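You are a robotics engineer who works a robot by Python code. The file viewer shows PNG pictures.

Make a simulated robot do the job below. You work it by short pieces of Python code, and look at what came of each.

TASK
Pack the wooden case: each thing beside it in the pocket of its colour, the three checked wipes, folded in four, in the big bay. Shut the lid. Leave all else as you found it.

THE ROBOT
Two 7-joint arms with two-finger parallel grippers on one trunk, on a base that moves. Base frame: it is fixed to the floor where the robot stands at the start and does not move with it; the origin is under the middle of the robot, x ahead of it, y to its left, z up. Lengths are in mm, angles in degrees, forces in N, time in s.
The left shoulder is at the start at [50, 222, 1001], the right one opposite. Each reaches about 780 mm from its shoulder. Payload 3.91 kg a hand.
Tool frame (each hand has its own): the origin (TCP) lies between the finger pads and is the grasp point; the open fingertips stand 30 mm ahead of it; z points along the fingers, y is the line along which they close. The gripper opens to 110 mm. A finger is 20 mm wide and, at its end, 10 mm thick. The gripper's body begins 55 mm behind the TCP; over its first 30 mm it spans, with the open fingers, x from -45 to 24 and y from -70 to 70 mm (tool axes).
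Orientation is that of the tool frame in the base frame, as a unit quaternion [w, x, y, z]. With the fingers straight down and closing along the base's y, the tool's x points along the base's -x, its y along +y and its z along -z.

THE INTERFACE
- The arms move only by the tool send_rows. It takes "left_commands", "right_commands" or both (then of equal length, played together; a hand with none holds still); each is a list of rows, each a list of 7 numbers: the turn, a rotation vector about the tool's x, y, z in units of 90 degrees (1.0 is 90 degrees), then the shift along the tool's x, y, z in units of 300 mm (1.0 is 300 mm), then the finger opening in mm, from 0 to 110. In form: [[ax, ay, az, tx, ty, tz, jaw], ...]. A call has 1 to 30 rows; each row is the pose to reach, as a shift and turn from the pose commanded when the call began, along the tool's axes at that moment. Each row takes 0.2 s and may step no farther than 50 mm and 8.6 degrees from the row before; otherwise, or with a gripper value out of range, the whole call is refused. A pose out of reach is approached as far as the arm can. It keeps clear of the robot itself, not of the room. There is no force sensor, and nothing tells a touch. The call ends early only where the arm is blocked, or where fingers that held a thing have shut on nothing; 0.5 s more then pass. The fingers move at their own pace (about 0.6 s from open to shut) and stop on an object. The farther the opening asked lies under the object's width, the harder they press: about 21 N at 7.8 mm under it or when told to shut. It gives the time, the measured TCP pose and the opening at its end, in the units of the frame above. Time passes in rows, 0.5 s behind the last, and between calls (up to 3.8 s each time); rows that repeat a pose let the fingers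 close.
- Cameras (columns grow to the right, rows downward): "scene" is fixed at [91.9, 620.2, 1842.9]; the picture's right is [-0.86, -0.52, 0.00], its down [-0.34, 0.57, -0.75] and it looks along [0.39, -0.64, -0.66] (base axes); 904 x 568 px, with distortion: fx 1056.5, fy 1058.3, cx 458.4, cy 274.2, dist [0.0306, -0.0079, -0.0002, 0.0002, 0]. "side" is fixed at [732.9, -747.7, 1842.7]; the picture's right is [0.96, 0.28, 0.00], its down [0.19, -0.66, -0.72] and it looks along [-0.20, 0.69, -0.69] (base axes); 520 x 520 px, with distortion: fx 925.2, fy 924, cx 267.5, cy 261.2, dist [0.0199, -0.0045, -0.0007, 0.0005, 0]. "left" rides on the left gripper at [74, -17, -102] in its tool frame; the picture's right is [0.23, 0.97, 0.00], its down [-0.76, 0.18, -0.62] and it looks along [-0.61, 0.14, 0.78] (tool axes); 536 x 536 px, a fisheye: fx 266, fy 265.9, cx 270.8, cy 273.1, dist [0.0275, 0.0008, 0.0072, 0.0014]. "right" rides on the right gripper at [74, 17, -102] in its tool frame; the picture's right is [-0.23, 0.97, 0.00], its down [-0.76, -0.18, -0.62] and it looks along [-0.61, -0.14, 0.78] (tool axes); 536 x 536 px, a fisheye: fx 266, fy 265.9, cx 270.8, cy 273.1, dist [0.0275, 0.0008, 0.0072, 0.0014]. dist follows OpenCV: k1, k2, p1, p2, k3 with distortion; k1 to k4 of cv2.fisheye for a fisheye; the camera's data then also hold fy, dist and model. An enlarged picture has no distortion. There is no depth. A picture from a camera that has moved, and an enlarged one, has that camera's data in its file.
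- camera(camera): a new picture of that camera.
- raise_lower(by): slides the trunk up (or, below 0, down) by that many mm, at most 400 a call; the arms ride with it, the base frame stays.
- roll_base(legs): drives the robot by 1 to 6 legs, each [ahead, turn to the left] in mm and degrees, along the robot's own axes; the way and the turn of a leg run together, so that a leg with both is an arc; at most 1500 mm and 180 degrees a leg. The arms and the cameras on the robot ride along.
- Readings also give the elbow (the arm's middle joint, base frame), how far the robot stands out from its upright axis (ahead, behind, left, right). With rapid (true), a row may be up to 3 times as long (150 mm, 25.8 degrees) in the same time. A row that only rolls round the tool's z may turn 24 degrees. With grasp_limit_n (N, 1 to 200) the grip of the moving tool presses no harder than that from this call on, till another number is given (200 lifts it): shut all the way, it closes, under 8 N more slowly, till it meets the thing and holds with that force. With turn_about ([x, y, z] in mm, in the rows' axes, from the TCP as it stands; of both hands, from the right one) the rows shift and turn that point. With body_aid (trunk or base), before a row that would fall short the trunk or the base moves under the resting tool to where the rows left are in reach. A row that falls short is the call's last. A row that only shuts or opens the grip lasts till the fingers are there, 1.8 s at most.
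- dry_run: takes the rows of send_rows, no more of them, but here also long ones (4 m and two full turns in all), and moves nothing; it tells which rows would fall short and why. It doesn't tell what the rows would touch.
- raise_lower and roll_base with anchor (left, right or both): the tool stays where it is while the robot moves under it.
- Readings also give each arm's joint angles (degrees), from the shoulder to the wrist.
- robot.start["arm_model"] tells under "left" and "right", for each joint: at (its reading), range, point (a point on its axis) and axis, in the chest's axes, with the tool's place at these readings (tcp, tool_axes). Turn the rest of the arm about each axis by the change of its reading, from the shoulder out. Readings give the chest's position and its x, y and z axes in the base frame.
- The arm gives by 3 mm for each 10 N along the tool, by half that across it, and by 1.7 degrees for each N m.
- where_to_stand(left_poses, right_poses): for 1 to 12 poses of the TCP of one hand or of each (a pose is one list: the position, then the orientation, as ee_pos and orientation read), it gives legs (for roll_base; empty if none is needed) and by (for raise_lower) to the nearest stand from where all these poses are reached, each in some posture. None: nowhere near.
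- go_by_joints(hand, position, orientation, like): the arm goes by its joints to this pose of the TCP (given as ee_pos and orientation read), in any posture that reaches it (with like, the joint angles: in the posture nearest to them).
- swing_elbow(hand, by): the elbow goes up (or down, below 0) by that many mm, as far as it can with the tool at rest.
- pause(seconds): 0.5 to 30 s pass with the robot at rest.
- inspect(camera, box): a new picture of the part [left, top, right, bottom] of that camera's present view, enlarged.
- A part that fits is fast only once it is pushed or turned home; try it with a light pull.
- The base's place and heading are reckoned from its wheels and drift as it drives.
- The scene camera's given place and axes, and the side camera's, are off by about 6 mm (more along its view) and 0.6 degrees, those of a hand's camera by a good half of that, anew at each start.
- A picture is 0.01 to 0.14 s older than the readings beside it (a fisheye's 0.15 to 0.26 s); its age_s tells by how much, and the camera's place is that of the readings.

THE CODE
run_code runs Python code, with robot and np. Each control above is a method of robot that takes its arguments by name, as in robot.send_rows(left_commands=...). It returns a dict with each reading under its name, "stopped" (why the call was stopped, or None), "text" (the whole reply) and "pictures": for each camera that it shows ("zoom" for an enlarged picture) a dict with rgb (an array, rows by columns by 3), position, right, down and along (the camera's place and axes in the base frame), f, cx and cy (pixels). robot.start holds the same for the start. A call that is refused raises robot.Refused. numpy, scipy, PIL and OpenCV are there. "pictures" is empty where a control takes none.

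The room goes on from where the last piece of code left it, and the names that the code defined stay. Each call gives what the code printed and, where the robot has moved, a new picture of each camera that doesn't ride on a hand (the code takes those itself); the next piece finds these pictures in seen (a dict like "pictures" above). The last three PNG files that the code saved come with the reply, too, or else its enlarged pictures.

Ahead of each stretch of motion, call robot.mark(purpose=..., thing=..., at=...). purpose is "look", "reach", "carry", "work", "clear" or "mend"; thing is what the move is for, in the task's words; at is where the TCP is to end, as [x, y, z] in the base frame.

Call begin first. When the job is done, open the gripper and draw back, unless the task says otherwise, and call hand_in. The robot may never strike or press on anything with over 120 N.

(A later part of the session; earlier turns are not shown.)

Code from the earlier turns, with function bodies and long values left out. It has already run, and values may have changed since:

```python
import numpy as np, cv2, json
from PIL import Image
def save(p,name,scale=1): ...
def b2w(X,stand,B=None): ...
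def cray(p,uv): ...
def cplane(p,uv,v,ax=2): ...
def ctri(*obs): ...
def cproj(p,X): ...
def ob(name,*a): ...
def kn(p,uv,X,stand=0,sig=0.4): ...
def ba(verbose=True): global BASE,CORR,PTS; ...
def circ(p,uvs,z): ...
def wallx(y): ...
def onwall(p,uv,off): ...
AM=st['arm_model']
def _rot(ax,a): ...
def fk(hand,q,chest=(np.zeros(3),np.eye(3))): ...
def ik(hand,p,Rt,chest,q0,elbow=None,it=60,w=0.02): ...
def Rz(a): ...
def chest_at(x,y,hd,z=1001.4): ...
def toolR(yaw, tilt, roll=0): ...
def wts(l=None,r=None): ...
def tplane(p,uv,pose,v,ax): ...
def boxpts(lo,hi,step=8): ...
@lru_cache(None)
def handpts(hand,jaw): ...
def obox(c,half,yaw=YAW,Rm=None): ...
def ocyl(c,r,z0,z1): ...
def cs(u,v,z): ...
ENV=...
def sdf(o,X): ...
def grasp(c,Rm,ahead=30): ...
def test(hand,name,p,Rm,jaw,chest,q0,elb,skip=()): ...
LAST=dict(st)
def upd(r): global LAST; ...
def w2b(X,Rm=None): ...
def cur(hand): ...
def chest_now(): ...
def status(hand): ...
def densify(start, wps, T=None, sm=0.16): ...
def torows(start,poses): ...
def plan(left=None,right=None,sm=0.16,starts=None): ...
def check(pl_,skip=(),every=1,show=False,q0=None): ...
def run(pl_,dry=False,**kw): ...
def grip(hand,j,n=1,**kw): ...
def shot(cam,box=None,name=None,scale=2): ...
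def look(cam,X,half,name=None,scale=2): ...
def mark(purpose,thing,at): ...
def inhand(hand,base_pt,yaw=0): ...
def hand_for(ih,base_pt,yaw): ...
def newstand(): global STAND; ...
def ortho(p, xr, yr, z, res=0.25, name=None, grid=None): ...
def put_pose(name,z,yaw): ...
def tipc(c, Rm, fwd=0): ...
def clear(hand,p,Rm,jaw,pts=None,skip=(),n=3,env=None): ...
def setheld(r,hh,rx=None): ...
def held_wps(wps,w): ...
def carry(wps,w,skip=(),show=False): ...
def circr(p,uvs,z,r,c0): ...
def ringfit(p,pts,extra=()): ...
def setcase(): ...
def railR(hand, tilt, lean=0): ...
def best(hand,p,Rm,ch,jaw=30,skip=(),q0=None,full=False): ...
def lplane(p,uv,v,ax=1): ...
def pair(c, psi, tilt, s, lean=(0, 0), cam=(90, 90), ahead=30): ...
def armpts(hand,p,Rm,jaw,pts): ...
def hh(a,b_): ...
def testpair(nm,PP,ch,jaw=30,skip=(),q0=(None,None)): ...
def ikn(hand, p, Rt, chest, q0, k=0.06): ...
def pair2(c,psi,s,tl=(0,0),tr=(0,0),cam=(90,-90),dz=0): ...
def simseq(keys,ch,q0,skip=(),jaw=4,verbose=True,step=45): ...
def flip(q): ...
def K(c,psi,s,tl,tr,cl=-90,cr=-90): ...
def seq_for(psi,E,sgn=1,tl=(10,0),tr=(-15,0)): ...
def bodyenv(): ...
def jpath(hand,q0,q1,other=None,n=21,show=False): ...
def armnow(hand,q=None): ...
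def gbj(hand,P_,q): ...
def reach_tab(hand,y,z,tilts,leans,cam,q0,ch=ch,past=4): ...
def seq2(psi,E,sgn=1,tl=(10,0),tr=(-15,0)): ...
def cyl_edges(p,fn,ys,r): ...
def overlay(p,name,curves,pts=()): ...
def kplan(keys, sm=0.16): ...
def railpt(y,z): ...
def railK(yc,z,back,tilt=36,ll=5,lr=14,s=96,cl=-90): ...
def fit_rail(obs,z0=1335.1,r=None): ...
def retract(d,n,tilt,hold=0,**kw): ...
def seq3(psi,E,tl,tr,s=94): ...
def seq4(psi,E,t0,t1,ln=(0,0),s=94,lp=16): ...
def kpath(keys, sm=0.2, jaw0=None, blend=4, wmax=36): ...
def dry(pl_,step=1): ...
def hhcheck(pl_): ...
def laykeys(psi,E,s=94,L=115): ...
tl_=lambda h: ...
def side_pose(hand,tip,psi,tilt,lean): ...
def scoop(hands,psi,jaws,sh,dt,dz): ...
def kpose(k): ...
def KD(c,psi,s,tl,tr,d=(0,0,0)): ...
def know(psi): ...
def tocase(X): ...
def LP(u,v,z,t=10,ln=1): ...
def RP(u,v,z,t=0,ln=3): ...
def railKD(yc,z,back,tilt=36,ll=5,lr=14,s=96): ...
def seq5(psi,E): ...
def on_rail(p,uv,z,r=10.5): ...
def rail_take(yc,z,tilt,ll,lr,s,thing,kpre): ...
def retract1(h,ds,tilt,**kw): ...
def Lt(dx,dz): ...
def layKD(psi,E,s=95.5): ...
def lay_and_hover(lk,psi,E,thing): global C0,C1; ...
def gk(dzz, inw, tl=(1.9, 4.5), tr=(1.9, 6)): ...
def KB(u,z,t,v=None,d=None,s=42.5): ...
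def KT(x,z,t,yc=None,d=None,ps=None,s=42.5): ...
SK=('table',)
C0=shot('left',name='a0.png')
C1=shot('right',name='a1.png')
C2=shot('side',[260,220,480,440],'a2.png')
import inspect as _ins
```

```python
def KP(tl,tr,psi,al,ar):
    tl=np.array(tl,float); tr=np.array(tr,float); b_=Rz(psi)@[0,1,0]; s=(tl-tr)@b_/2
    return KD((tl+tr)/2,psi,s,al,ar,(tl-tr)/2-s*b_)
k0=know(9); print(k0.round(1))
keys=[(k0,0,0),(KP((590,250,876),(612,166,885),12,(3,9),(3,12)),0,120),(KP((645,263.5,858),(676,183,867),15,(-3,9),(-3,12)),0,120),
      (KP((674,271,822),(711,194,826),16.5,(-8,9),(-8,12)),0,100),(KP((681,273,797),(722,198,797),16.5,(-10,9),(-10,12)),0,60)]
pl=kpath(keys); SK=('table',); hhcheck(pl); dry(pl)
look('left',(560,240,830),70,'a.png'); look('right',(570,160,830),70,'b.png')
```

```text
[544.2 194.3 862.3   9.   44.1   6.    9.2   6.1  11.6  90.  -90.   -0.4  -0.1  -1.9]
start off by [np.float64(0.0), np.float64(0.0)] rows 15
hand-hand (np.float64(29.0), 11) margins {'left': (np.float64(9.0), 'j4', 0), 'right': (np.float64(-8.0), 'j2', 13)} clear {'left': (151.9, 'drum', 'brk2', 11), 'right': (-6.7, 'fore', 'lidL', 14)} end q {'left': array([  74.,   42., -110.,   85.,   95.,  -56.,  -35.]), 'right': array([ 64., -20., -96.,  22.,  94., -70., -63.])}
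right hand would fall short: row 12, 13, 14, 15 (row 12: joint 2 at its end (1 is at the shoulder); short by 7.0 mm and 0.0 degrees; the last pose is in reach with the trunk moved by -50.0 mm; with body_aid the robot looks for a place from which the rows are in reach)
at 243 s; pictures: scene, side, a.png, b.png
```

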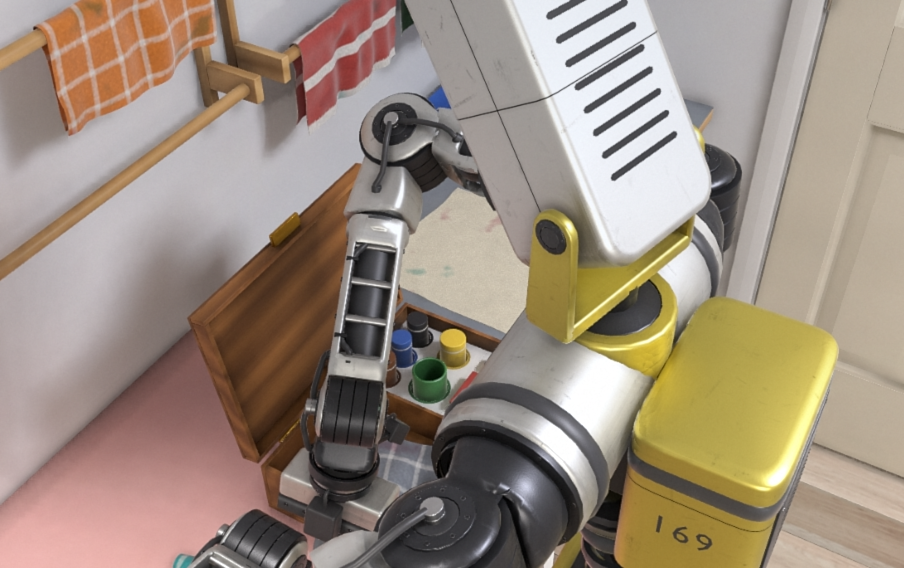

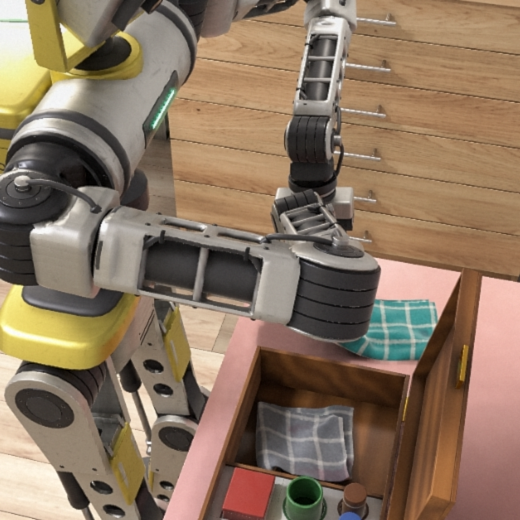

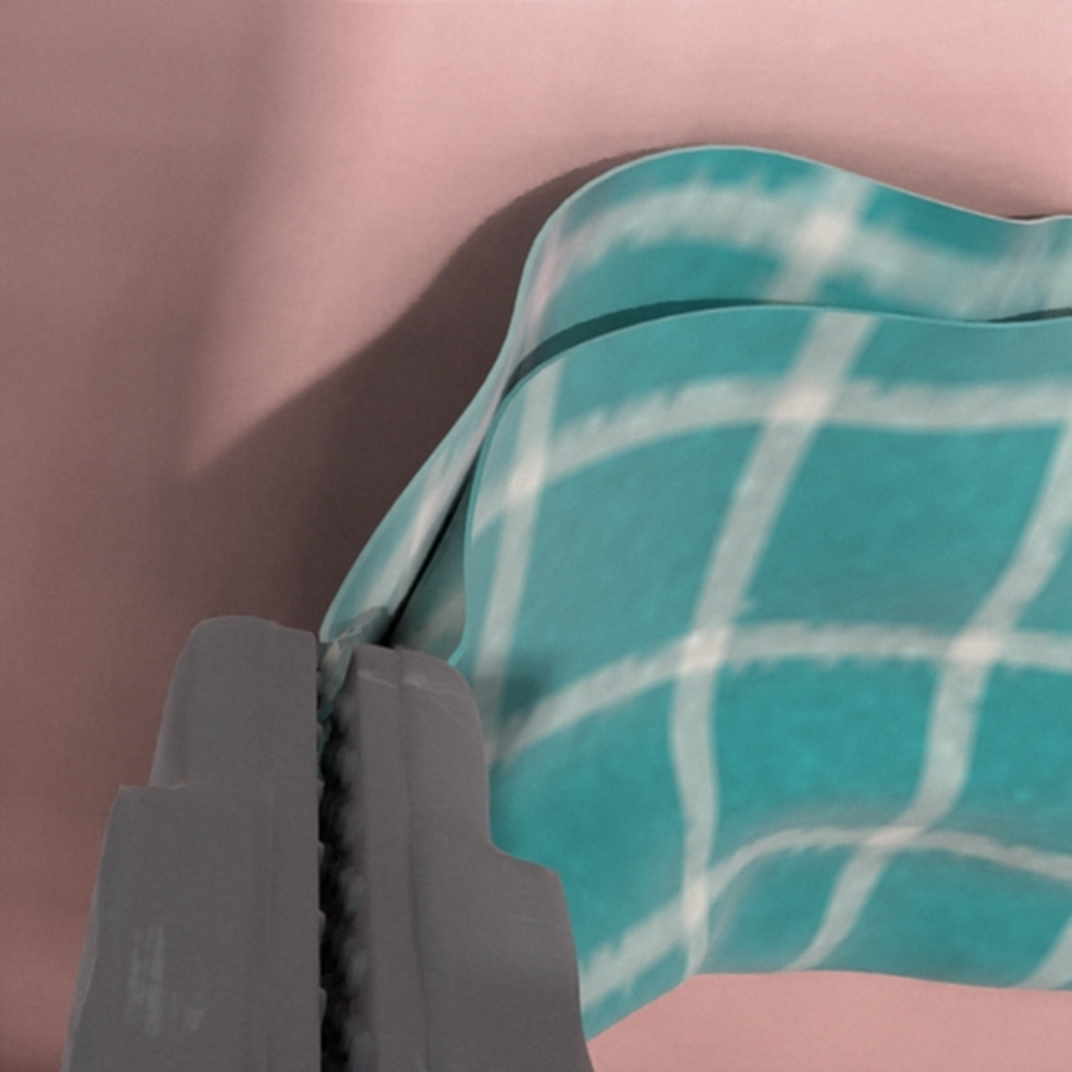

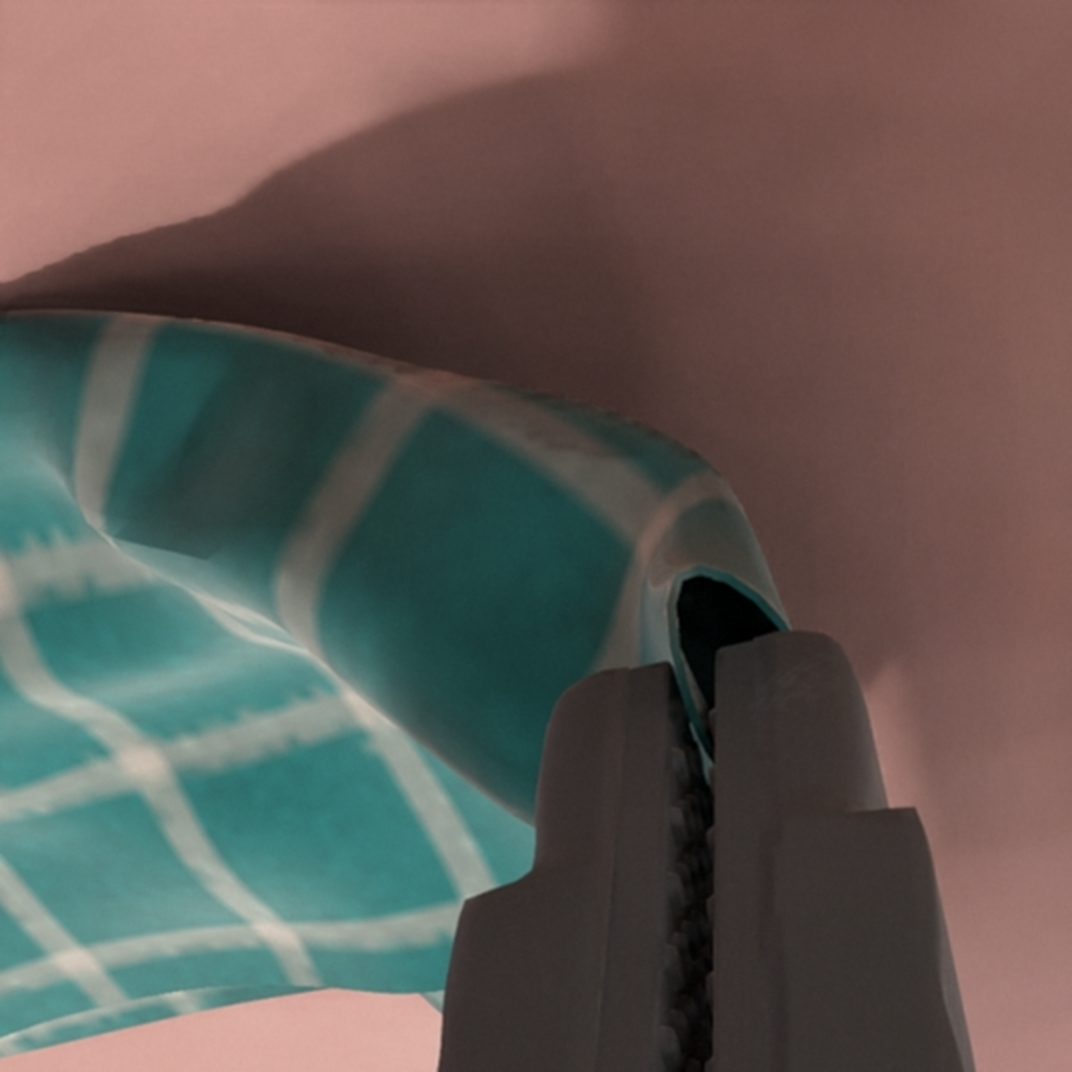

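```python
ch=chest_now(); qR=np.array(LAST['right_joint angles'])
for tip in ((722,198,797),(712,195,797)):
  for psi in (5,16.5,30):
    for t in (0,8,16,24):
        row=[]
        for ln in (0,6,12):
            p,Rm=side_pose('right',tip,psi,t,ln); q,e,pts=ikn('right',p,Rm,ch,np.array([70,-10,-105,60,80,-60,-20.])); Rg_=AM['right']['Rg']; g=np.minimum(q-Rg_[:,0],Rg_[:,1]-q)
            c=clear('right',p,Rm,0,pts,SK,n=1)[0]
            row.append('ln%d e%.1f m%.0f j%d q4 %.0f %s'%(ln,e,g.min(),g.argmin()+1,q[3],c))
        print(tip[0],psi,t,' | '.join(row))
```

```text
722 5 0 ln0 e0.0 m0 j2 q4 29 (17.9, 'cam', 'lidL') | ln6 e0.0 m7 j2 q4 39 (1.6, 'cam', 'lidL') | ln12 e0.0 m13 j2 q4 46 (-2.8, 'cam', 'lidP')
722 5 8 ln0 e0.0 m6 j2 q4 45 (17.9, 'cam', 'lidL') | ln6 e0.0 m11 j2 q4 52 (4.0, 'cam', 'lidL') | ln12 e0.0 m16 j2 q4 57 (-1.3, 'cam', 'lidL')
722 5 16 ln0 e0.0 m8 j2 q4 55 (22.6, 'cam', 'lidL') | ln6 e0.0 m13 j2 q4 61 (10.9, 'cam', 'lidL') | ln12 e0.0 m18 j2 q4 65 (3.7, 'cam', 'lidL')
722 5 24 ln0 e0.0 m8 j2 q4 62 (33.8, 'cam', 'lidL') | ln6 e0.0 m13 j2 q4 67 (23.4, 'cam', 'lidL') | ln12 e0.0 m18 j2 q4 71 (15.6, 'cam', 'lidL')
722 16.5 0 ln0 e0.0 m0 j2 q4 29 (12.5, 'cam', 'lidL') | ln6 e0.0 m6 j2 q4 37 (-1.2, 'cam', 'lidL') | ln12 e0.0 m11 j2 q4 41 (-2.2, 'cam', 'lidL')
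722 16.5 8 ln0 e0.0 m7 j2 q4 47 (12.8, 'cam', 'lidL') | ln6 e0.0 m12 j2 q4 52 (-1.6, 'cam', 'lidL') | ln12 e0.0 m16 j2 q4 55 (-2.2, 'cam', 'lidP')
722 16.5 16 ln0 e0.0 m10 j2 q4 58 (12.1, 'cam', 'lidL') | ln6 e0.0 m15 j2 q4 62 (-1.3, 'cam', 'lidL') | ln12 e0.0 m19 j2 q4 65 (-2.6, 'cam', 'lidP')
722 16.5 24 ln0 e0.0 m12 j2 q4 66 (13.4, 'cam', 'lidL') | ln6 e0.0 m16 j2 q4 69 (-0.2, 'cam', 'lidL') | ln12 e0.0 m21 j2 q4 72 (-1.7, 'cam', 'lidL')
722 30 0 ln0 e0.0 m0 j2 q4 29 (12.9, 'cam', 'lidL') | ln6 e0.1 m4 j2 q4 33 (1.4, 'cam', 'lidL') | ln12 e0.0 m7 j2 q4 34 (-0.7, 'fore', 'lidL')
722 30 8 ln0 e0.0 m9 j2 q4 49 (2.8, 'cam', 'lidL') | ln6 e0.0 m12 j2 q4 50 (-2.9, 'cam', 'lidL') | ln12 e0.0 m15 j2 q4 51 (-2.9, 'cam', 'lidL')
722 30 16 ln0 e0.0 m13 j2 q4 60 (1.2, 'cam', 'lidL') | ln6 e0.0 m17 j2 q4 62 (-2.9, 'cam', 'lidP') | ln12 e0.0 m20 j2 q4 62 (-3.0, 'cam', 'lidP')
722 30 24 ln0 e0.0 m16 j2 q4 69 (-0.0, 'cam', 'lidL') | ln6 e0.0 m20 j2 q4 70 (-3.0, 'cam', 'lidP') | ln12 e0.0 m23 j2 q4 70 (-2.7, 'cam', 'lidP')
712 5 0 ln0 e0.0 m3 j2 q4 37 (15.8, 'cam', 'lidL') | ln6 e0.0 m10 j2 q4 45 (-0.5, 'cam', 'lidL') | ln12 e0.0 m15 j2 q4 51 (-2.4, 'cam', 'lidL')
712 5 8 ln0 e0.0 m8 j2 q4 50 (17.8, 'cam', 'lidL') | ln6 e0.0 m13 j2 q4 57 (6.2, 'cam', 'lidL') | ln12 e0.0 m17 j2 q4 61 (1.7, 'cam', 'lidL')
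712 5 16 ln0 e0.0 m9 j2 q4 59 (28.7, 'cam', 'lidL') | ln6 e0.0 m14 j2 q4 65 (19.7, 'cam', 'lidL') | ln12 e0.0 m18 j2 q4 69 (13.8, 'cam', 'lidL')
712 5 24 ln0 e0.0 m9 j2 q4 65 (38.8, 'cam', 'cL') | ln6 e0.0 m14 j2 q4 70 (26.9, 'cam', 'cL') | ln12 e0.0 m18 j2 q4 74 (16.4, 'cam', 'cL')
712 16.5 0 ln0 e0.0 m3 j2 q4 37 (12.4, 'cam', 'lidL') | ln6 e0.0 m9 j2 q4 43 (-1.4, 'cam', 'lidL') | ln12 e0.0 m13 j2 q4 47 (-1.9, 'cam', 'lidP')
712 16.5 8 ln0 e0.0 m9 j2 q4 52 (12.8, 'cam', 'lidL') | ln6 e0.0 m14 j2 q4 56 (-1.7, 'cam', 'lidL') | ln12 e0.0 m18 j2 q4 59 (-2.6, 'cam', 'lidL')
712 16.5 16 ln0 e0.0 m11 j2 q4 62 (12.3, 'cam', 'lidL') | ln6 e0.0 m16 j2 q4 66 (0.3, 'cam', 'lidL') | ln12 e0.0 m20 j2 q4 68 (-2.1, 'cam', 'lidL')
712 16.5 24 ln0 e0.0 m12 j2 q4 69 (20.1, 'cam', 'lidL') | ln6 e0.0 m17 j2 q4 72 (9.8, 'cam', 'lidL') | ln12 e0.0 m21 j2 q4 75 (4.0, 'cam', 'lidL')
712 30 0 ln0 e0.0 m3 j2 q4 37 (10.2, 'cam', 'lidL') | ln6 e0.0 m7 j2 q4 40 (-2.9, 'cam', 'lidL') | ln12 e0.0 m10 j2 q4 41 (-2.8, 'cam', 'lidP')
712 30 8 ln0 e0.0 m10 j2 q4 53 (2.5, 'cam', 'lidL') | ln6 e0.0 m14 j2 q4 55 (-2.7, 'cam', 'lidL') | ln12 e0.0 m17 j2 q4 56 (-2.9, 'cam', 'lidL')
712 30 16 ln0 e0.0 m14 j2 q4 64 (3.2, 'cam', 'lidL') | ln6 e0.0 m18 j2 q4 65 (-2.3, 'cam', 'lidL') | ln12 e0.0 m21 j2 q4 66 (-2.5, 'cam', 'lidP')
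712 30 24 ln0 e0.0 m16 j2 q4 72 (1.7, 'cam', 'lidL') | ln6 e0.0 m20 j2 q4 73 (-2.5, 'cam', 'lidL') | ln12 e0.0 m24 j2 q4 73 (-2.8, 'cam', 'lidL')
at 243 s; pictures: none, as the robot has not moved
```

```python
k0=know(9)
for ps,tr,lr,ll in ((6,16,1,17),(4,14,0,18),(2,14,1,16)):
    keys=[(k0,0,0),(KP((590,250,876),(612,166,885),8,(6,12),(9,7)),0,120),(KP((645,263.5,858),(676,183,867),ps+1,(4,ll-1),(tr-2,lr+1)),0,120),
      (KP((674,271,822),(710,194,826),ps,(2,ll),(tr,lr)),0,100),(KP((681,273,797),(720,197.5,797),ps,(0,ll),(tr,lr)),0,60)]
    pl=kpath(keys); hhcheck(pl); dry(pl)
```

```text
start off by [np.float64(0.0), np.float64(0.0)] rows 14
hand-hand (np.float64(20.0), 10) margins {'left': (np.float64(9.0), 'j4', 0), 'right': (np.float64(9.0), 'j2', 10)} clear {'left': (154.9, 'fing', 'cL', 0), 'right': (20.1, 'cam', 'lidL', 13)} end q {'left': array([  74.,   48., -114.,   93.,   90.,  -43.,  -44.]), 'right': array([  72.,  -14., -117.,   57.,   69.,  -58.,   -9.])}
every row is in reach
start off by [np.float64(0.0), np.float64(0.0)] rows 14
hand-hand (np.float64(19.0), 10) margins {'left': (np.float64(9.0), 'j4', 0), 'right': (np.float64(7.0), 'j2', 11)} clear {'left': (154.9, 'fing', 'cL', 0), 'right': (22.7, 'cam', 'lidL', 13)} end q {'left': array([  74.,   48., -113.,   92.,   92.,  -42.,  -49.]), 'right': array([  72.,  -16., -116.,   54.,   72.,  -60.,  -10.])}
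every row is in reach
start off by [np.float64(0.0), np.float64(0.0)] rows 14
hand-hand (np.float64(16.0), 10) margins {'left': (np.float64(9.0), 'j4', 0), 'right': (np.float64(7.0), 'j2', 12)} clear {'left': (154.9, 'fing', 'cL', 0), 'right': (23.7, 'cam', 'lidL', 13)} end q {'left': array([  75.,   47., -114.,   92.,   91.,  -44.,  -48.]), 'right': array([  72.,  -16., -116.,   54.,   72.,  -59.,   -8.])}
every row is in reach
at 243 s; pictures: scene, side
```

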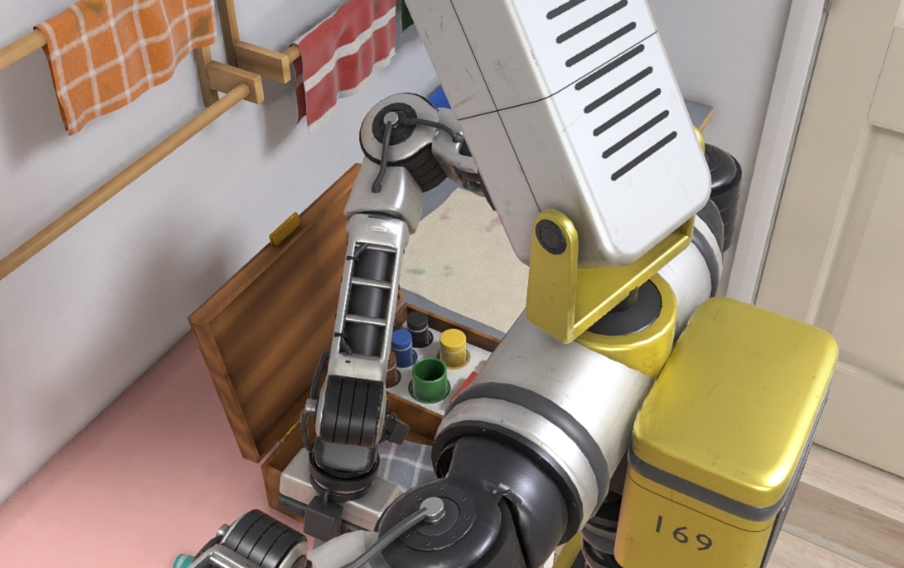

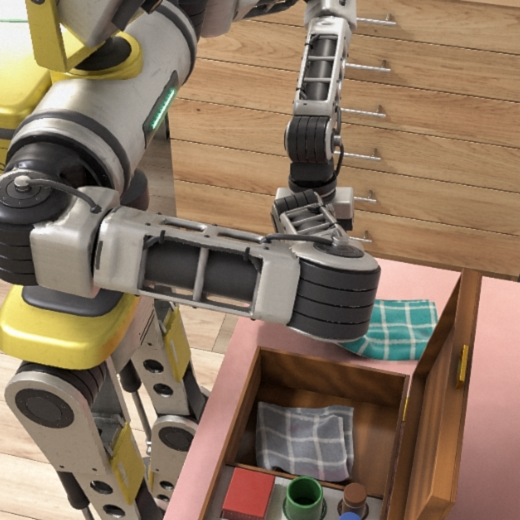

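```python
ps,tr,lr,ll=6,16,1,17
keys=[(k0,0,0),(KP((590,250,876),(612,166,885),8,(6,12),(9,7)),0,120),(KP((645,263.5,858),(676,183,867),ps+1,(4,ll-1),(tr-2,lr+1)),0,120),
      (KP((673,271,824),(709,194,828),ps,(2,ll),(tr,lr)),0,100),(KP((679,272.5,805),(717,196.5,806),ps,(0,ll),(tr,lr)),0,60)]
pl=kpath(keys); mark('work','teal checked wipe',kpose(keys[-1][0])[0][0]); r=run(pl); print(r['stopped'])
pL=look('left',(670,250,795),110,'a.png'); pR=look('right',(680,210,795),110,'b.png')
```

```text
start off by [np.float64(0.0), np.float64(0.0)] rows 14
left err [ 0.3 -0.4 -0.6] deg [-0.4  0.1  0.2]
left p [678.4 280.8 833.1] tip [679.3 271.9 804.5] z [ 0.03 -0.3  -0.95] y [ 0.99  0.11 -0.  ] grip 1.8 q [75.1, 48.9, -113.7, 93.8, 90.2, -42.9, -44.0] elb [500.0, 507.0, 1178.0] chest [269.0, 61.4, 1239.7] t 245.6
right err [-0.   0.  -0.3] deg [ 0.   0.3 -0.1]
right p [708.8 195.1 834.5] tip [716.8 196.5 805.6] z [ 0.27  0.05 -0.96] y [-0.96 -0.1  -0.27] grip 2.2 q [73.5, -13.7, -116.5, 59.7, 69.2, -58.6, -7.5] elb [595.0, -59.0, 1150.0] chest [269.0, 61.4, 1239.7] t 245.6
None
at 246 s; pictures: scene, side, a.png, b.png
```

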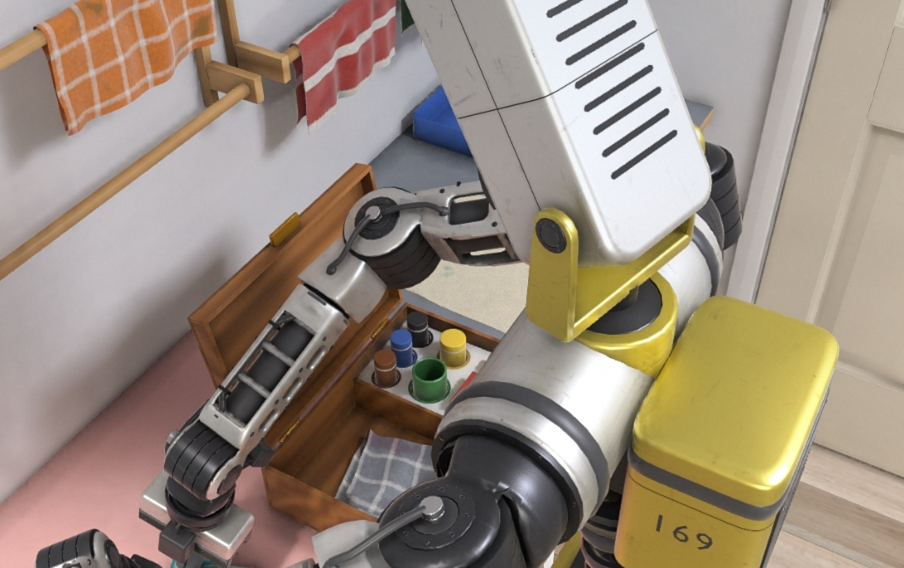

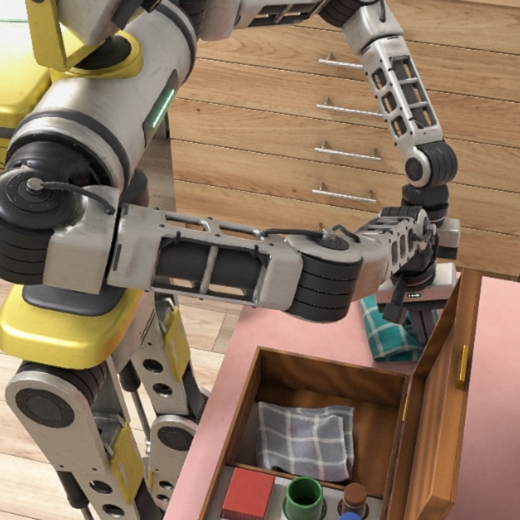

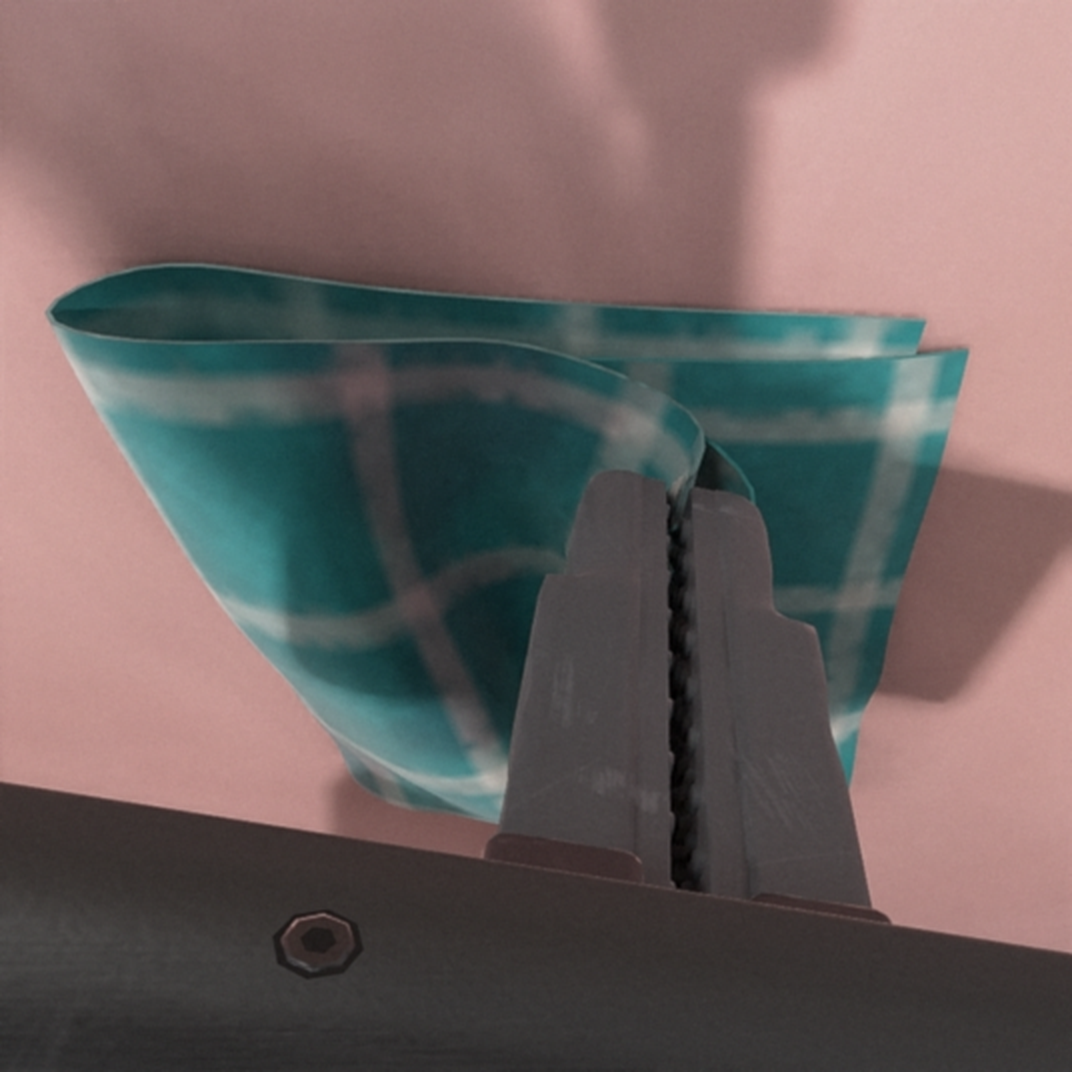

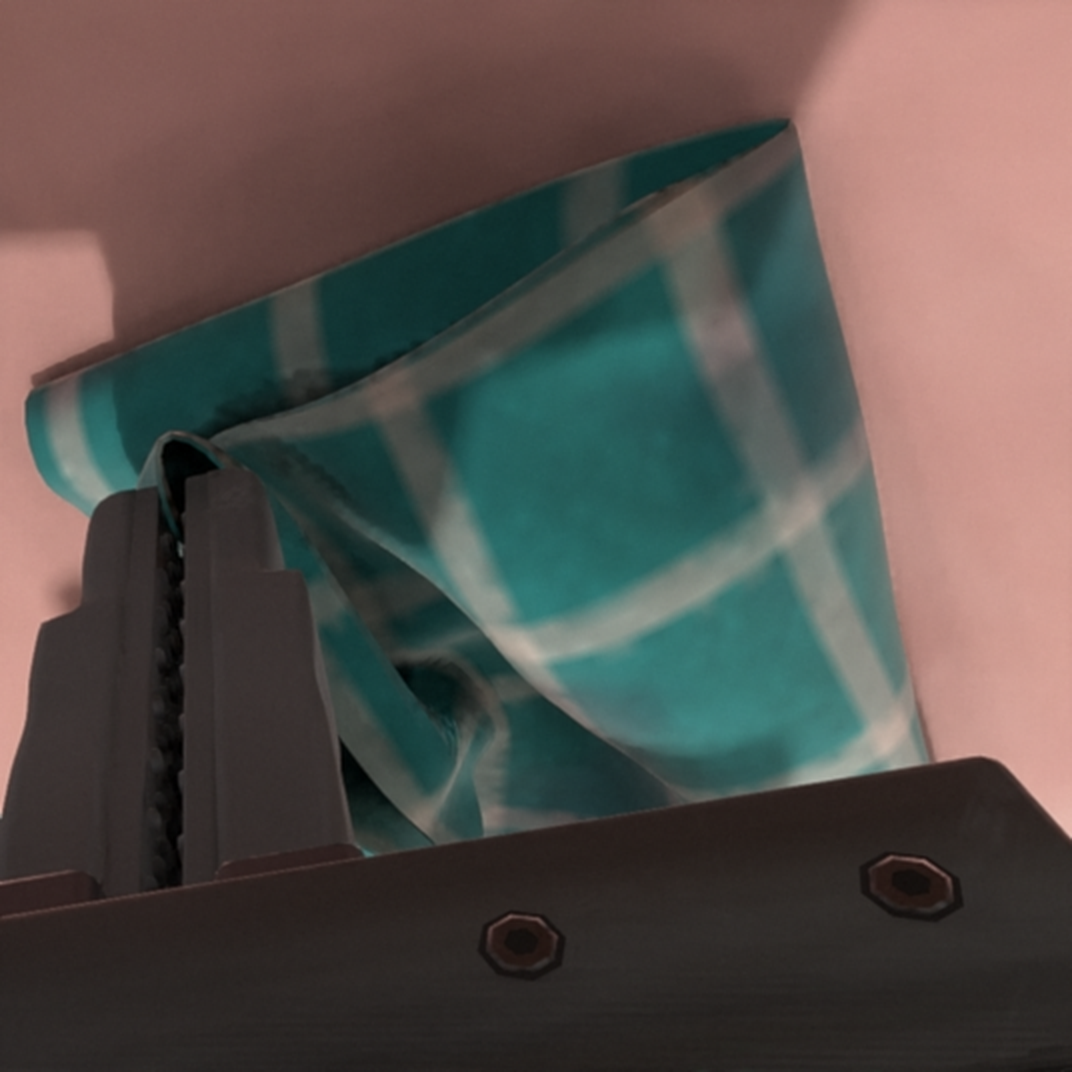

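```python
for nm,uv,z in (('L 3rd bottom',(310,285),779),('L 2nd bottom',(575,308),779),('L 1st bottom',(865,320),779),('L corner1',(922,322),779),('L corner2',(967,350),781),('L 2nd top',(655,365),781),('L fold',(50,315),792),('L 5th',(358,343),797),('L 6th',(645,390),795)):
    print(nm,cplane(pL,uv,z).round(1))
for nm,uv,z in (('R 1st',(62,385),783),('R 2nd',(293,290),783),('R 3rd',(592,170),783),('R fold',(792,120),783),('R 5th',(680,205),797),('R 6th',(385,385),802),('R corner',(28,395),785)):
    print(nm,cplane(pR,uv,z).round(1))
print(pL['position'],pR['position'])
ortho(pL,(580,770),(140,330),790,0.25,'a.png',20); ortho(pR,(580,770),(130,320),790,0.25,'b.png',20)
```

```text
L 3rd bottom [625.5 276.  779. ]
L 2nd bottom [660.4 285.8 779. ]
L 1st bottom [697.7 298.3 779. ]
L corner1 [704.8 300.8 779. ]
L corner2 [711.8 300.4 781. ]
L 2nd top [673.2 282.5 781. ]
L fold [596.3 269.4 792. ]
L 5th [635.2 284.2 797. ]
L 6th [670.7 289.  795. ]
R 1st [741.9 184.4 783. ]
R 2nd [704. 171. 783.]
R 3rd [666.5 158.  783. ]
R fold [645.8 154.2 783. ]
R 5th [657.7 158.1 797. ]
R 6th [689.1 176.  802. ]
R corner [747.1 185.1 785. ]
[648.6 383.  909.1] [672.5 119.4 926.1]
at 246 s; pictures: a.png, b.png
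```

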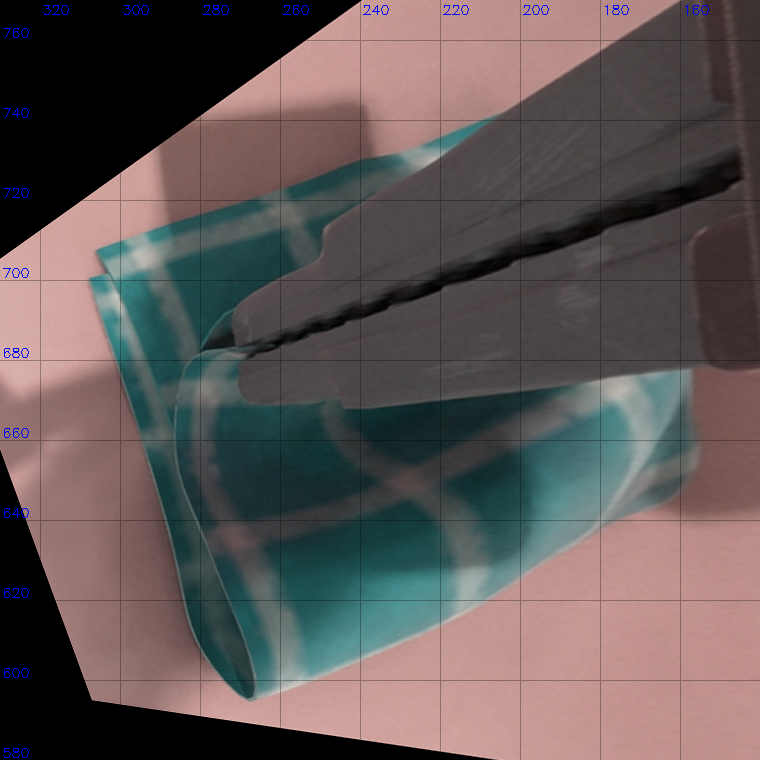

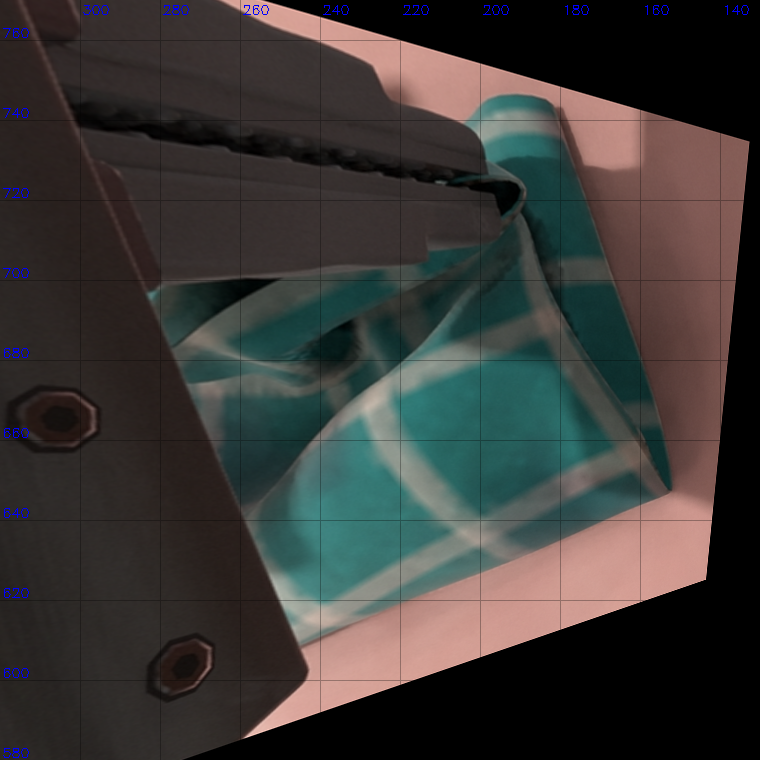

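```python
k0=know(6)
ka=KP((679.5,274,800),(727,191,803),5,(0,17),(19,0))
kb=KP((688,276,803),(734,193,806),5,(0,17),(20,0))
kc=KP((689,277,832),(733,196,836),5,(0,16),(20,0))
pl=kpath([(k0,0,0),(ka,0,40)],sm=0.12,blend=2); hhcheck(pl)
pl2=kpath([(ka,0,0),(kb,22,15),(kc,26,80)],sm=0.12,blend=1); hhcheck(pl2)
```

```text
start off by [np.float64(0.0), np.float64(0.0)] rows 4
hand-hand (np.float64(22.0), 0) margins {'left': (np.float64(33.0), 'j3', 0), 'right': (np.float64(9.0), 'j2', 0)} clear {'left': (177.5, 'drum', 'brk2', 0), 'right': (19.4, 'cam', 'lidL', 2)} end q {'left': array([  75.,   48., -114.,   93.,   90.,  -43.,  -46.]), 'right': array([  72.,  -13., -116.,   60.,   64.,  -59.,   -4.])}
start off by [np.float64(4.8), np.float64(10.3)] rows 7
hand-hand (np.float64(22.0), 5) margins {'left': (np.float64(33.0), 'j3', 0), 'right': (np.float64(9.0), 'j2', 0)} clear {'left': (155.3, 'drum', 'brk2', 6), 'right': (17.3, 'cam', 'lidL', 2)} end q {'left': array([  79.,   50., -113.,   95.,   92.,  -47.,  -45.]), 'right': array([  75.,  -12., -113.,   63.,   64.,  -63.,   -4.])}
at 246 s; pictures: none, as the robot has not moved
```

```python
mark('work','teal checked wipe',kpose(ka)[1][0]); r=run(kpath([(k0,0,0),(ka,0,40)],sm=0.12,blend=2))
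D0=look('left',(670,250,795),110); D1=look('right',(680,210,795),110)
if not r['stopped']:
    mark('clear','teal checked wipe',kpose(kc)[1][0]); r=run(kpath([(know(5),0,0),(kb,22,15),(kc,26,80)],sm=0.12,blend=1))
pL=look('left',(670,250,795),110,'a.png'); pR=look('right',(680,210,795),110,'b.png'); save(D1,'c.png',1)
```

```text
start off by [np.float64(0.0), np.float64(0.0)] rows 4
left err [ 0.2 -0.7  0.6] deg [-0.  -0.2 -0. ]
left p [678.9 282.  829.3] tip [679.8 273.3 800.6] z [ 0.03 -0.29 -0.96] y [1.   0.09 0.  ] grip 1.8 q [74.7, 48.5, -113.7, 93.0, 90.2, -42.9, -45.6] elb [501.0, 505.0, 1176.0] chest [268.9, 61.4, 1239.7] t 246.7
right err [0.2 0.7 0. ] deg [0.2 0.3 0.2]
right p [717.5 190.9 831.4] tip [727.1 191.8 803. ] z [ 0.32  0.03 -0.95] y [-0.94 -0.09 -0.32] grip 2.2 q [73.4, -13.9, -118.0, 59.4, 65.9, -58.1, -4.3] elb [595.0, -58.0, 1149.0] chest [268.9, 61.4, 1239.7] t 246.7
start off by [np.float64(0.0), np.float64(0.0)] rows 7
left err [ 0.2  0.3 -0.1] deg [-0.1  0.4 -0. ]
left p [688.4 285.5 860.7] tip [688.9 277.2 831.9] z [ 0.02 -0.28 -0.96] y [ 1.    0.09 -0.01] grip 25.7 q [78.2, 49.8, -111.9, 94.7, 91.9, -48.3, -45.4] elb [500.0, 510.0, 1190.0] chest [268.9, 61.4, 1239.7] t 248.7
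right err [-0.1  0.1 -0.4] deg [-0.2 -0.5 -0.3]
right p [722.7 195.2 863.8] tip [733.2 196.  835.7] z [ 0.35  0.03 -0.94] y [-0.93 -0.08 -0.35] grip 26.3 q [77.2, -13.3, -115.9, 63.2, 65.9, -61.6, -2.5] elb [601.0, -60.0, 1168.0] chest [268.9, 61.4, 1239.7] t 248.7
at 249 s; pictures: scene, side, a.png, b.png, c.png
```

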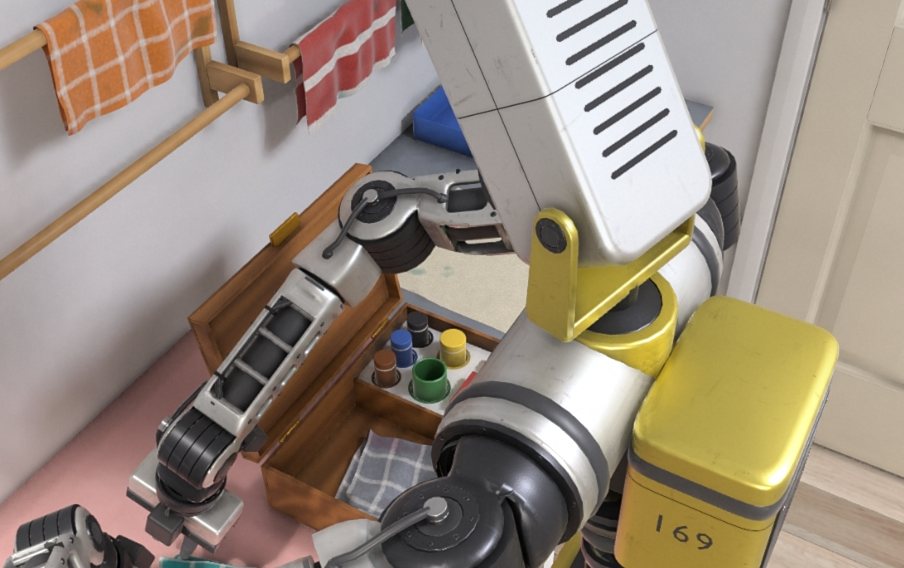

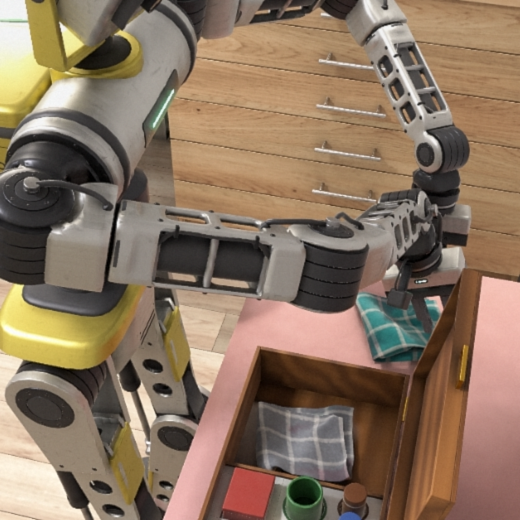

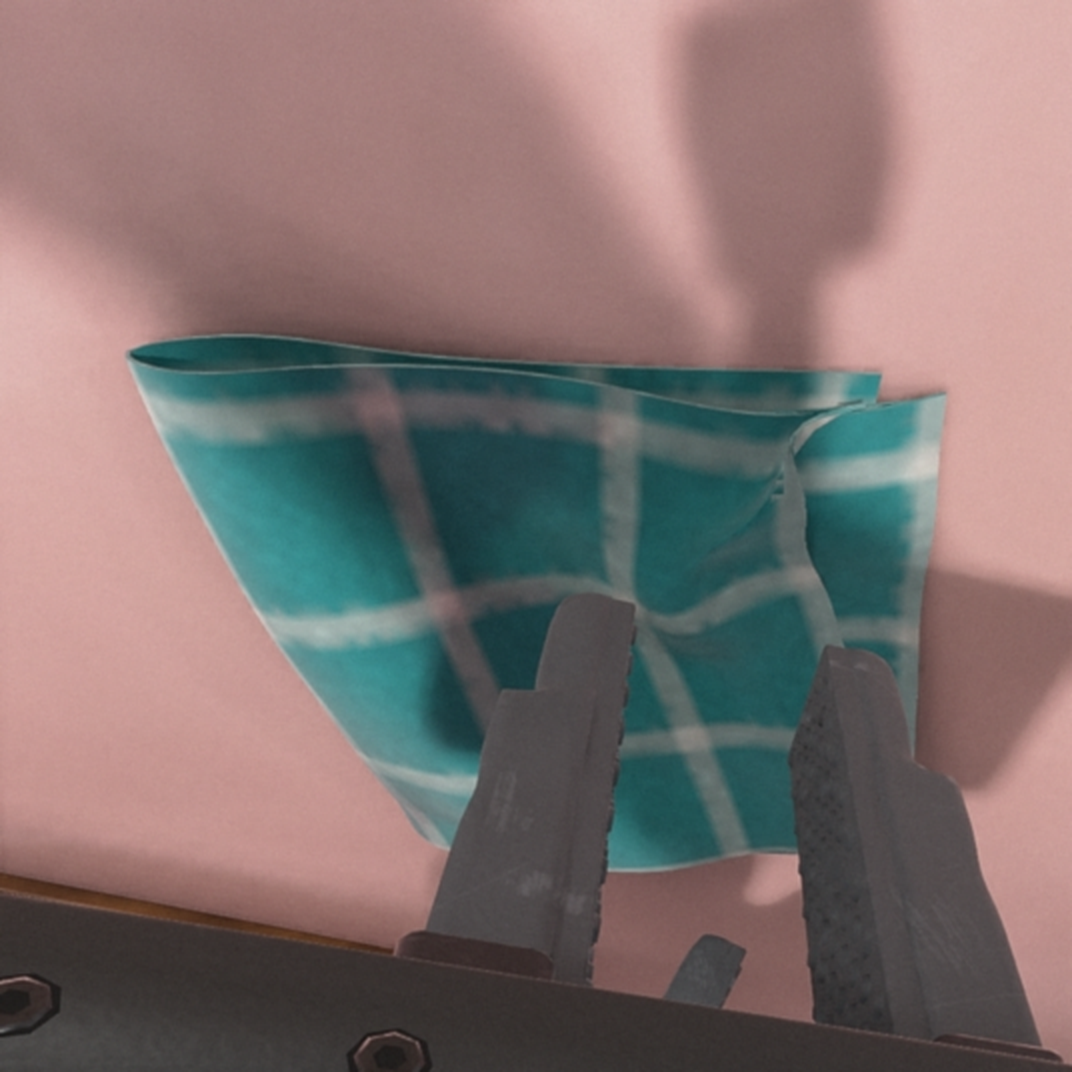

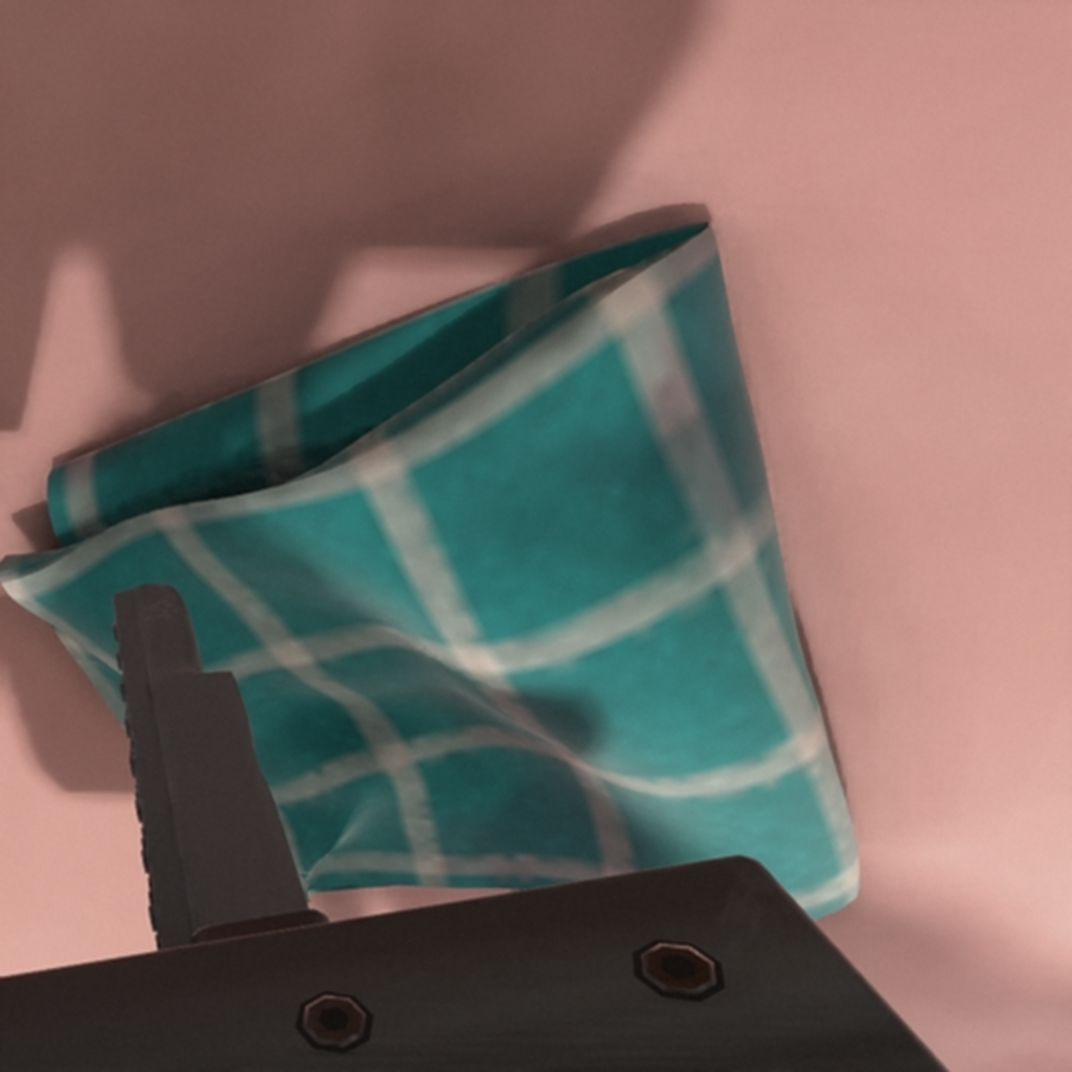

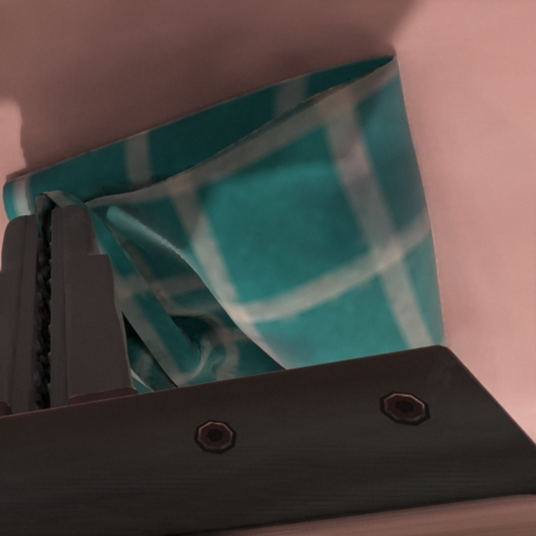

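```python
z1=look('left',(695,280,785),45,'a.png'); z2=look('right',(715,240,790),70,'b.png'); ortho(pL,(580,770),(140,330),788,0.25,'c.png',20)
```

```text
at 249 s; pictures: a.png, b.png, c.png
```

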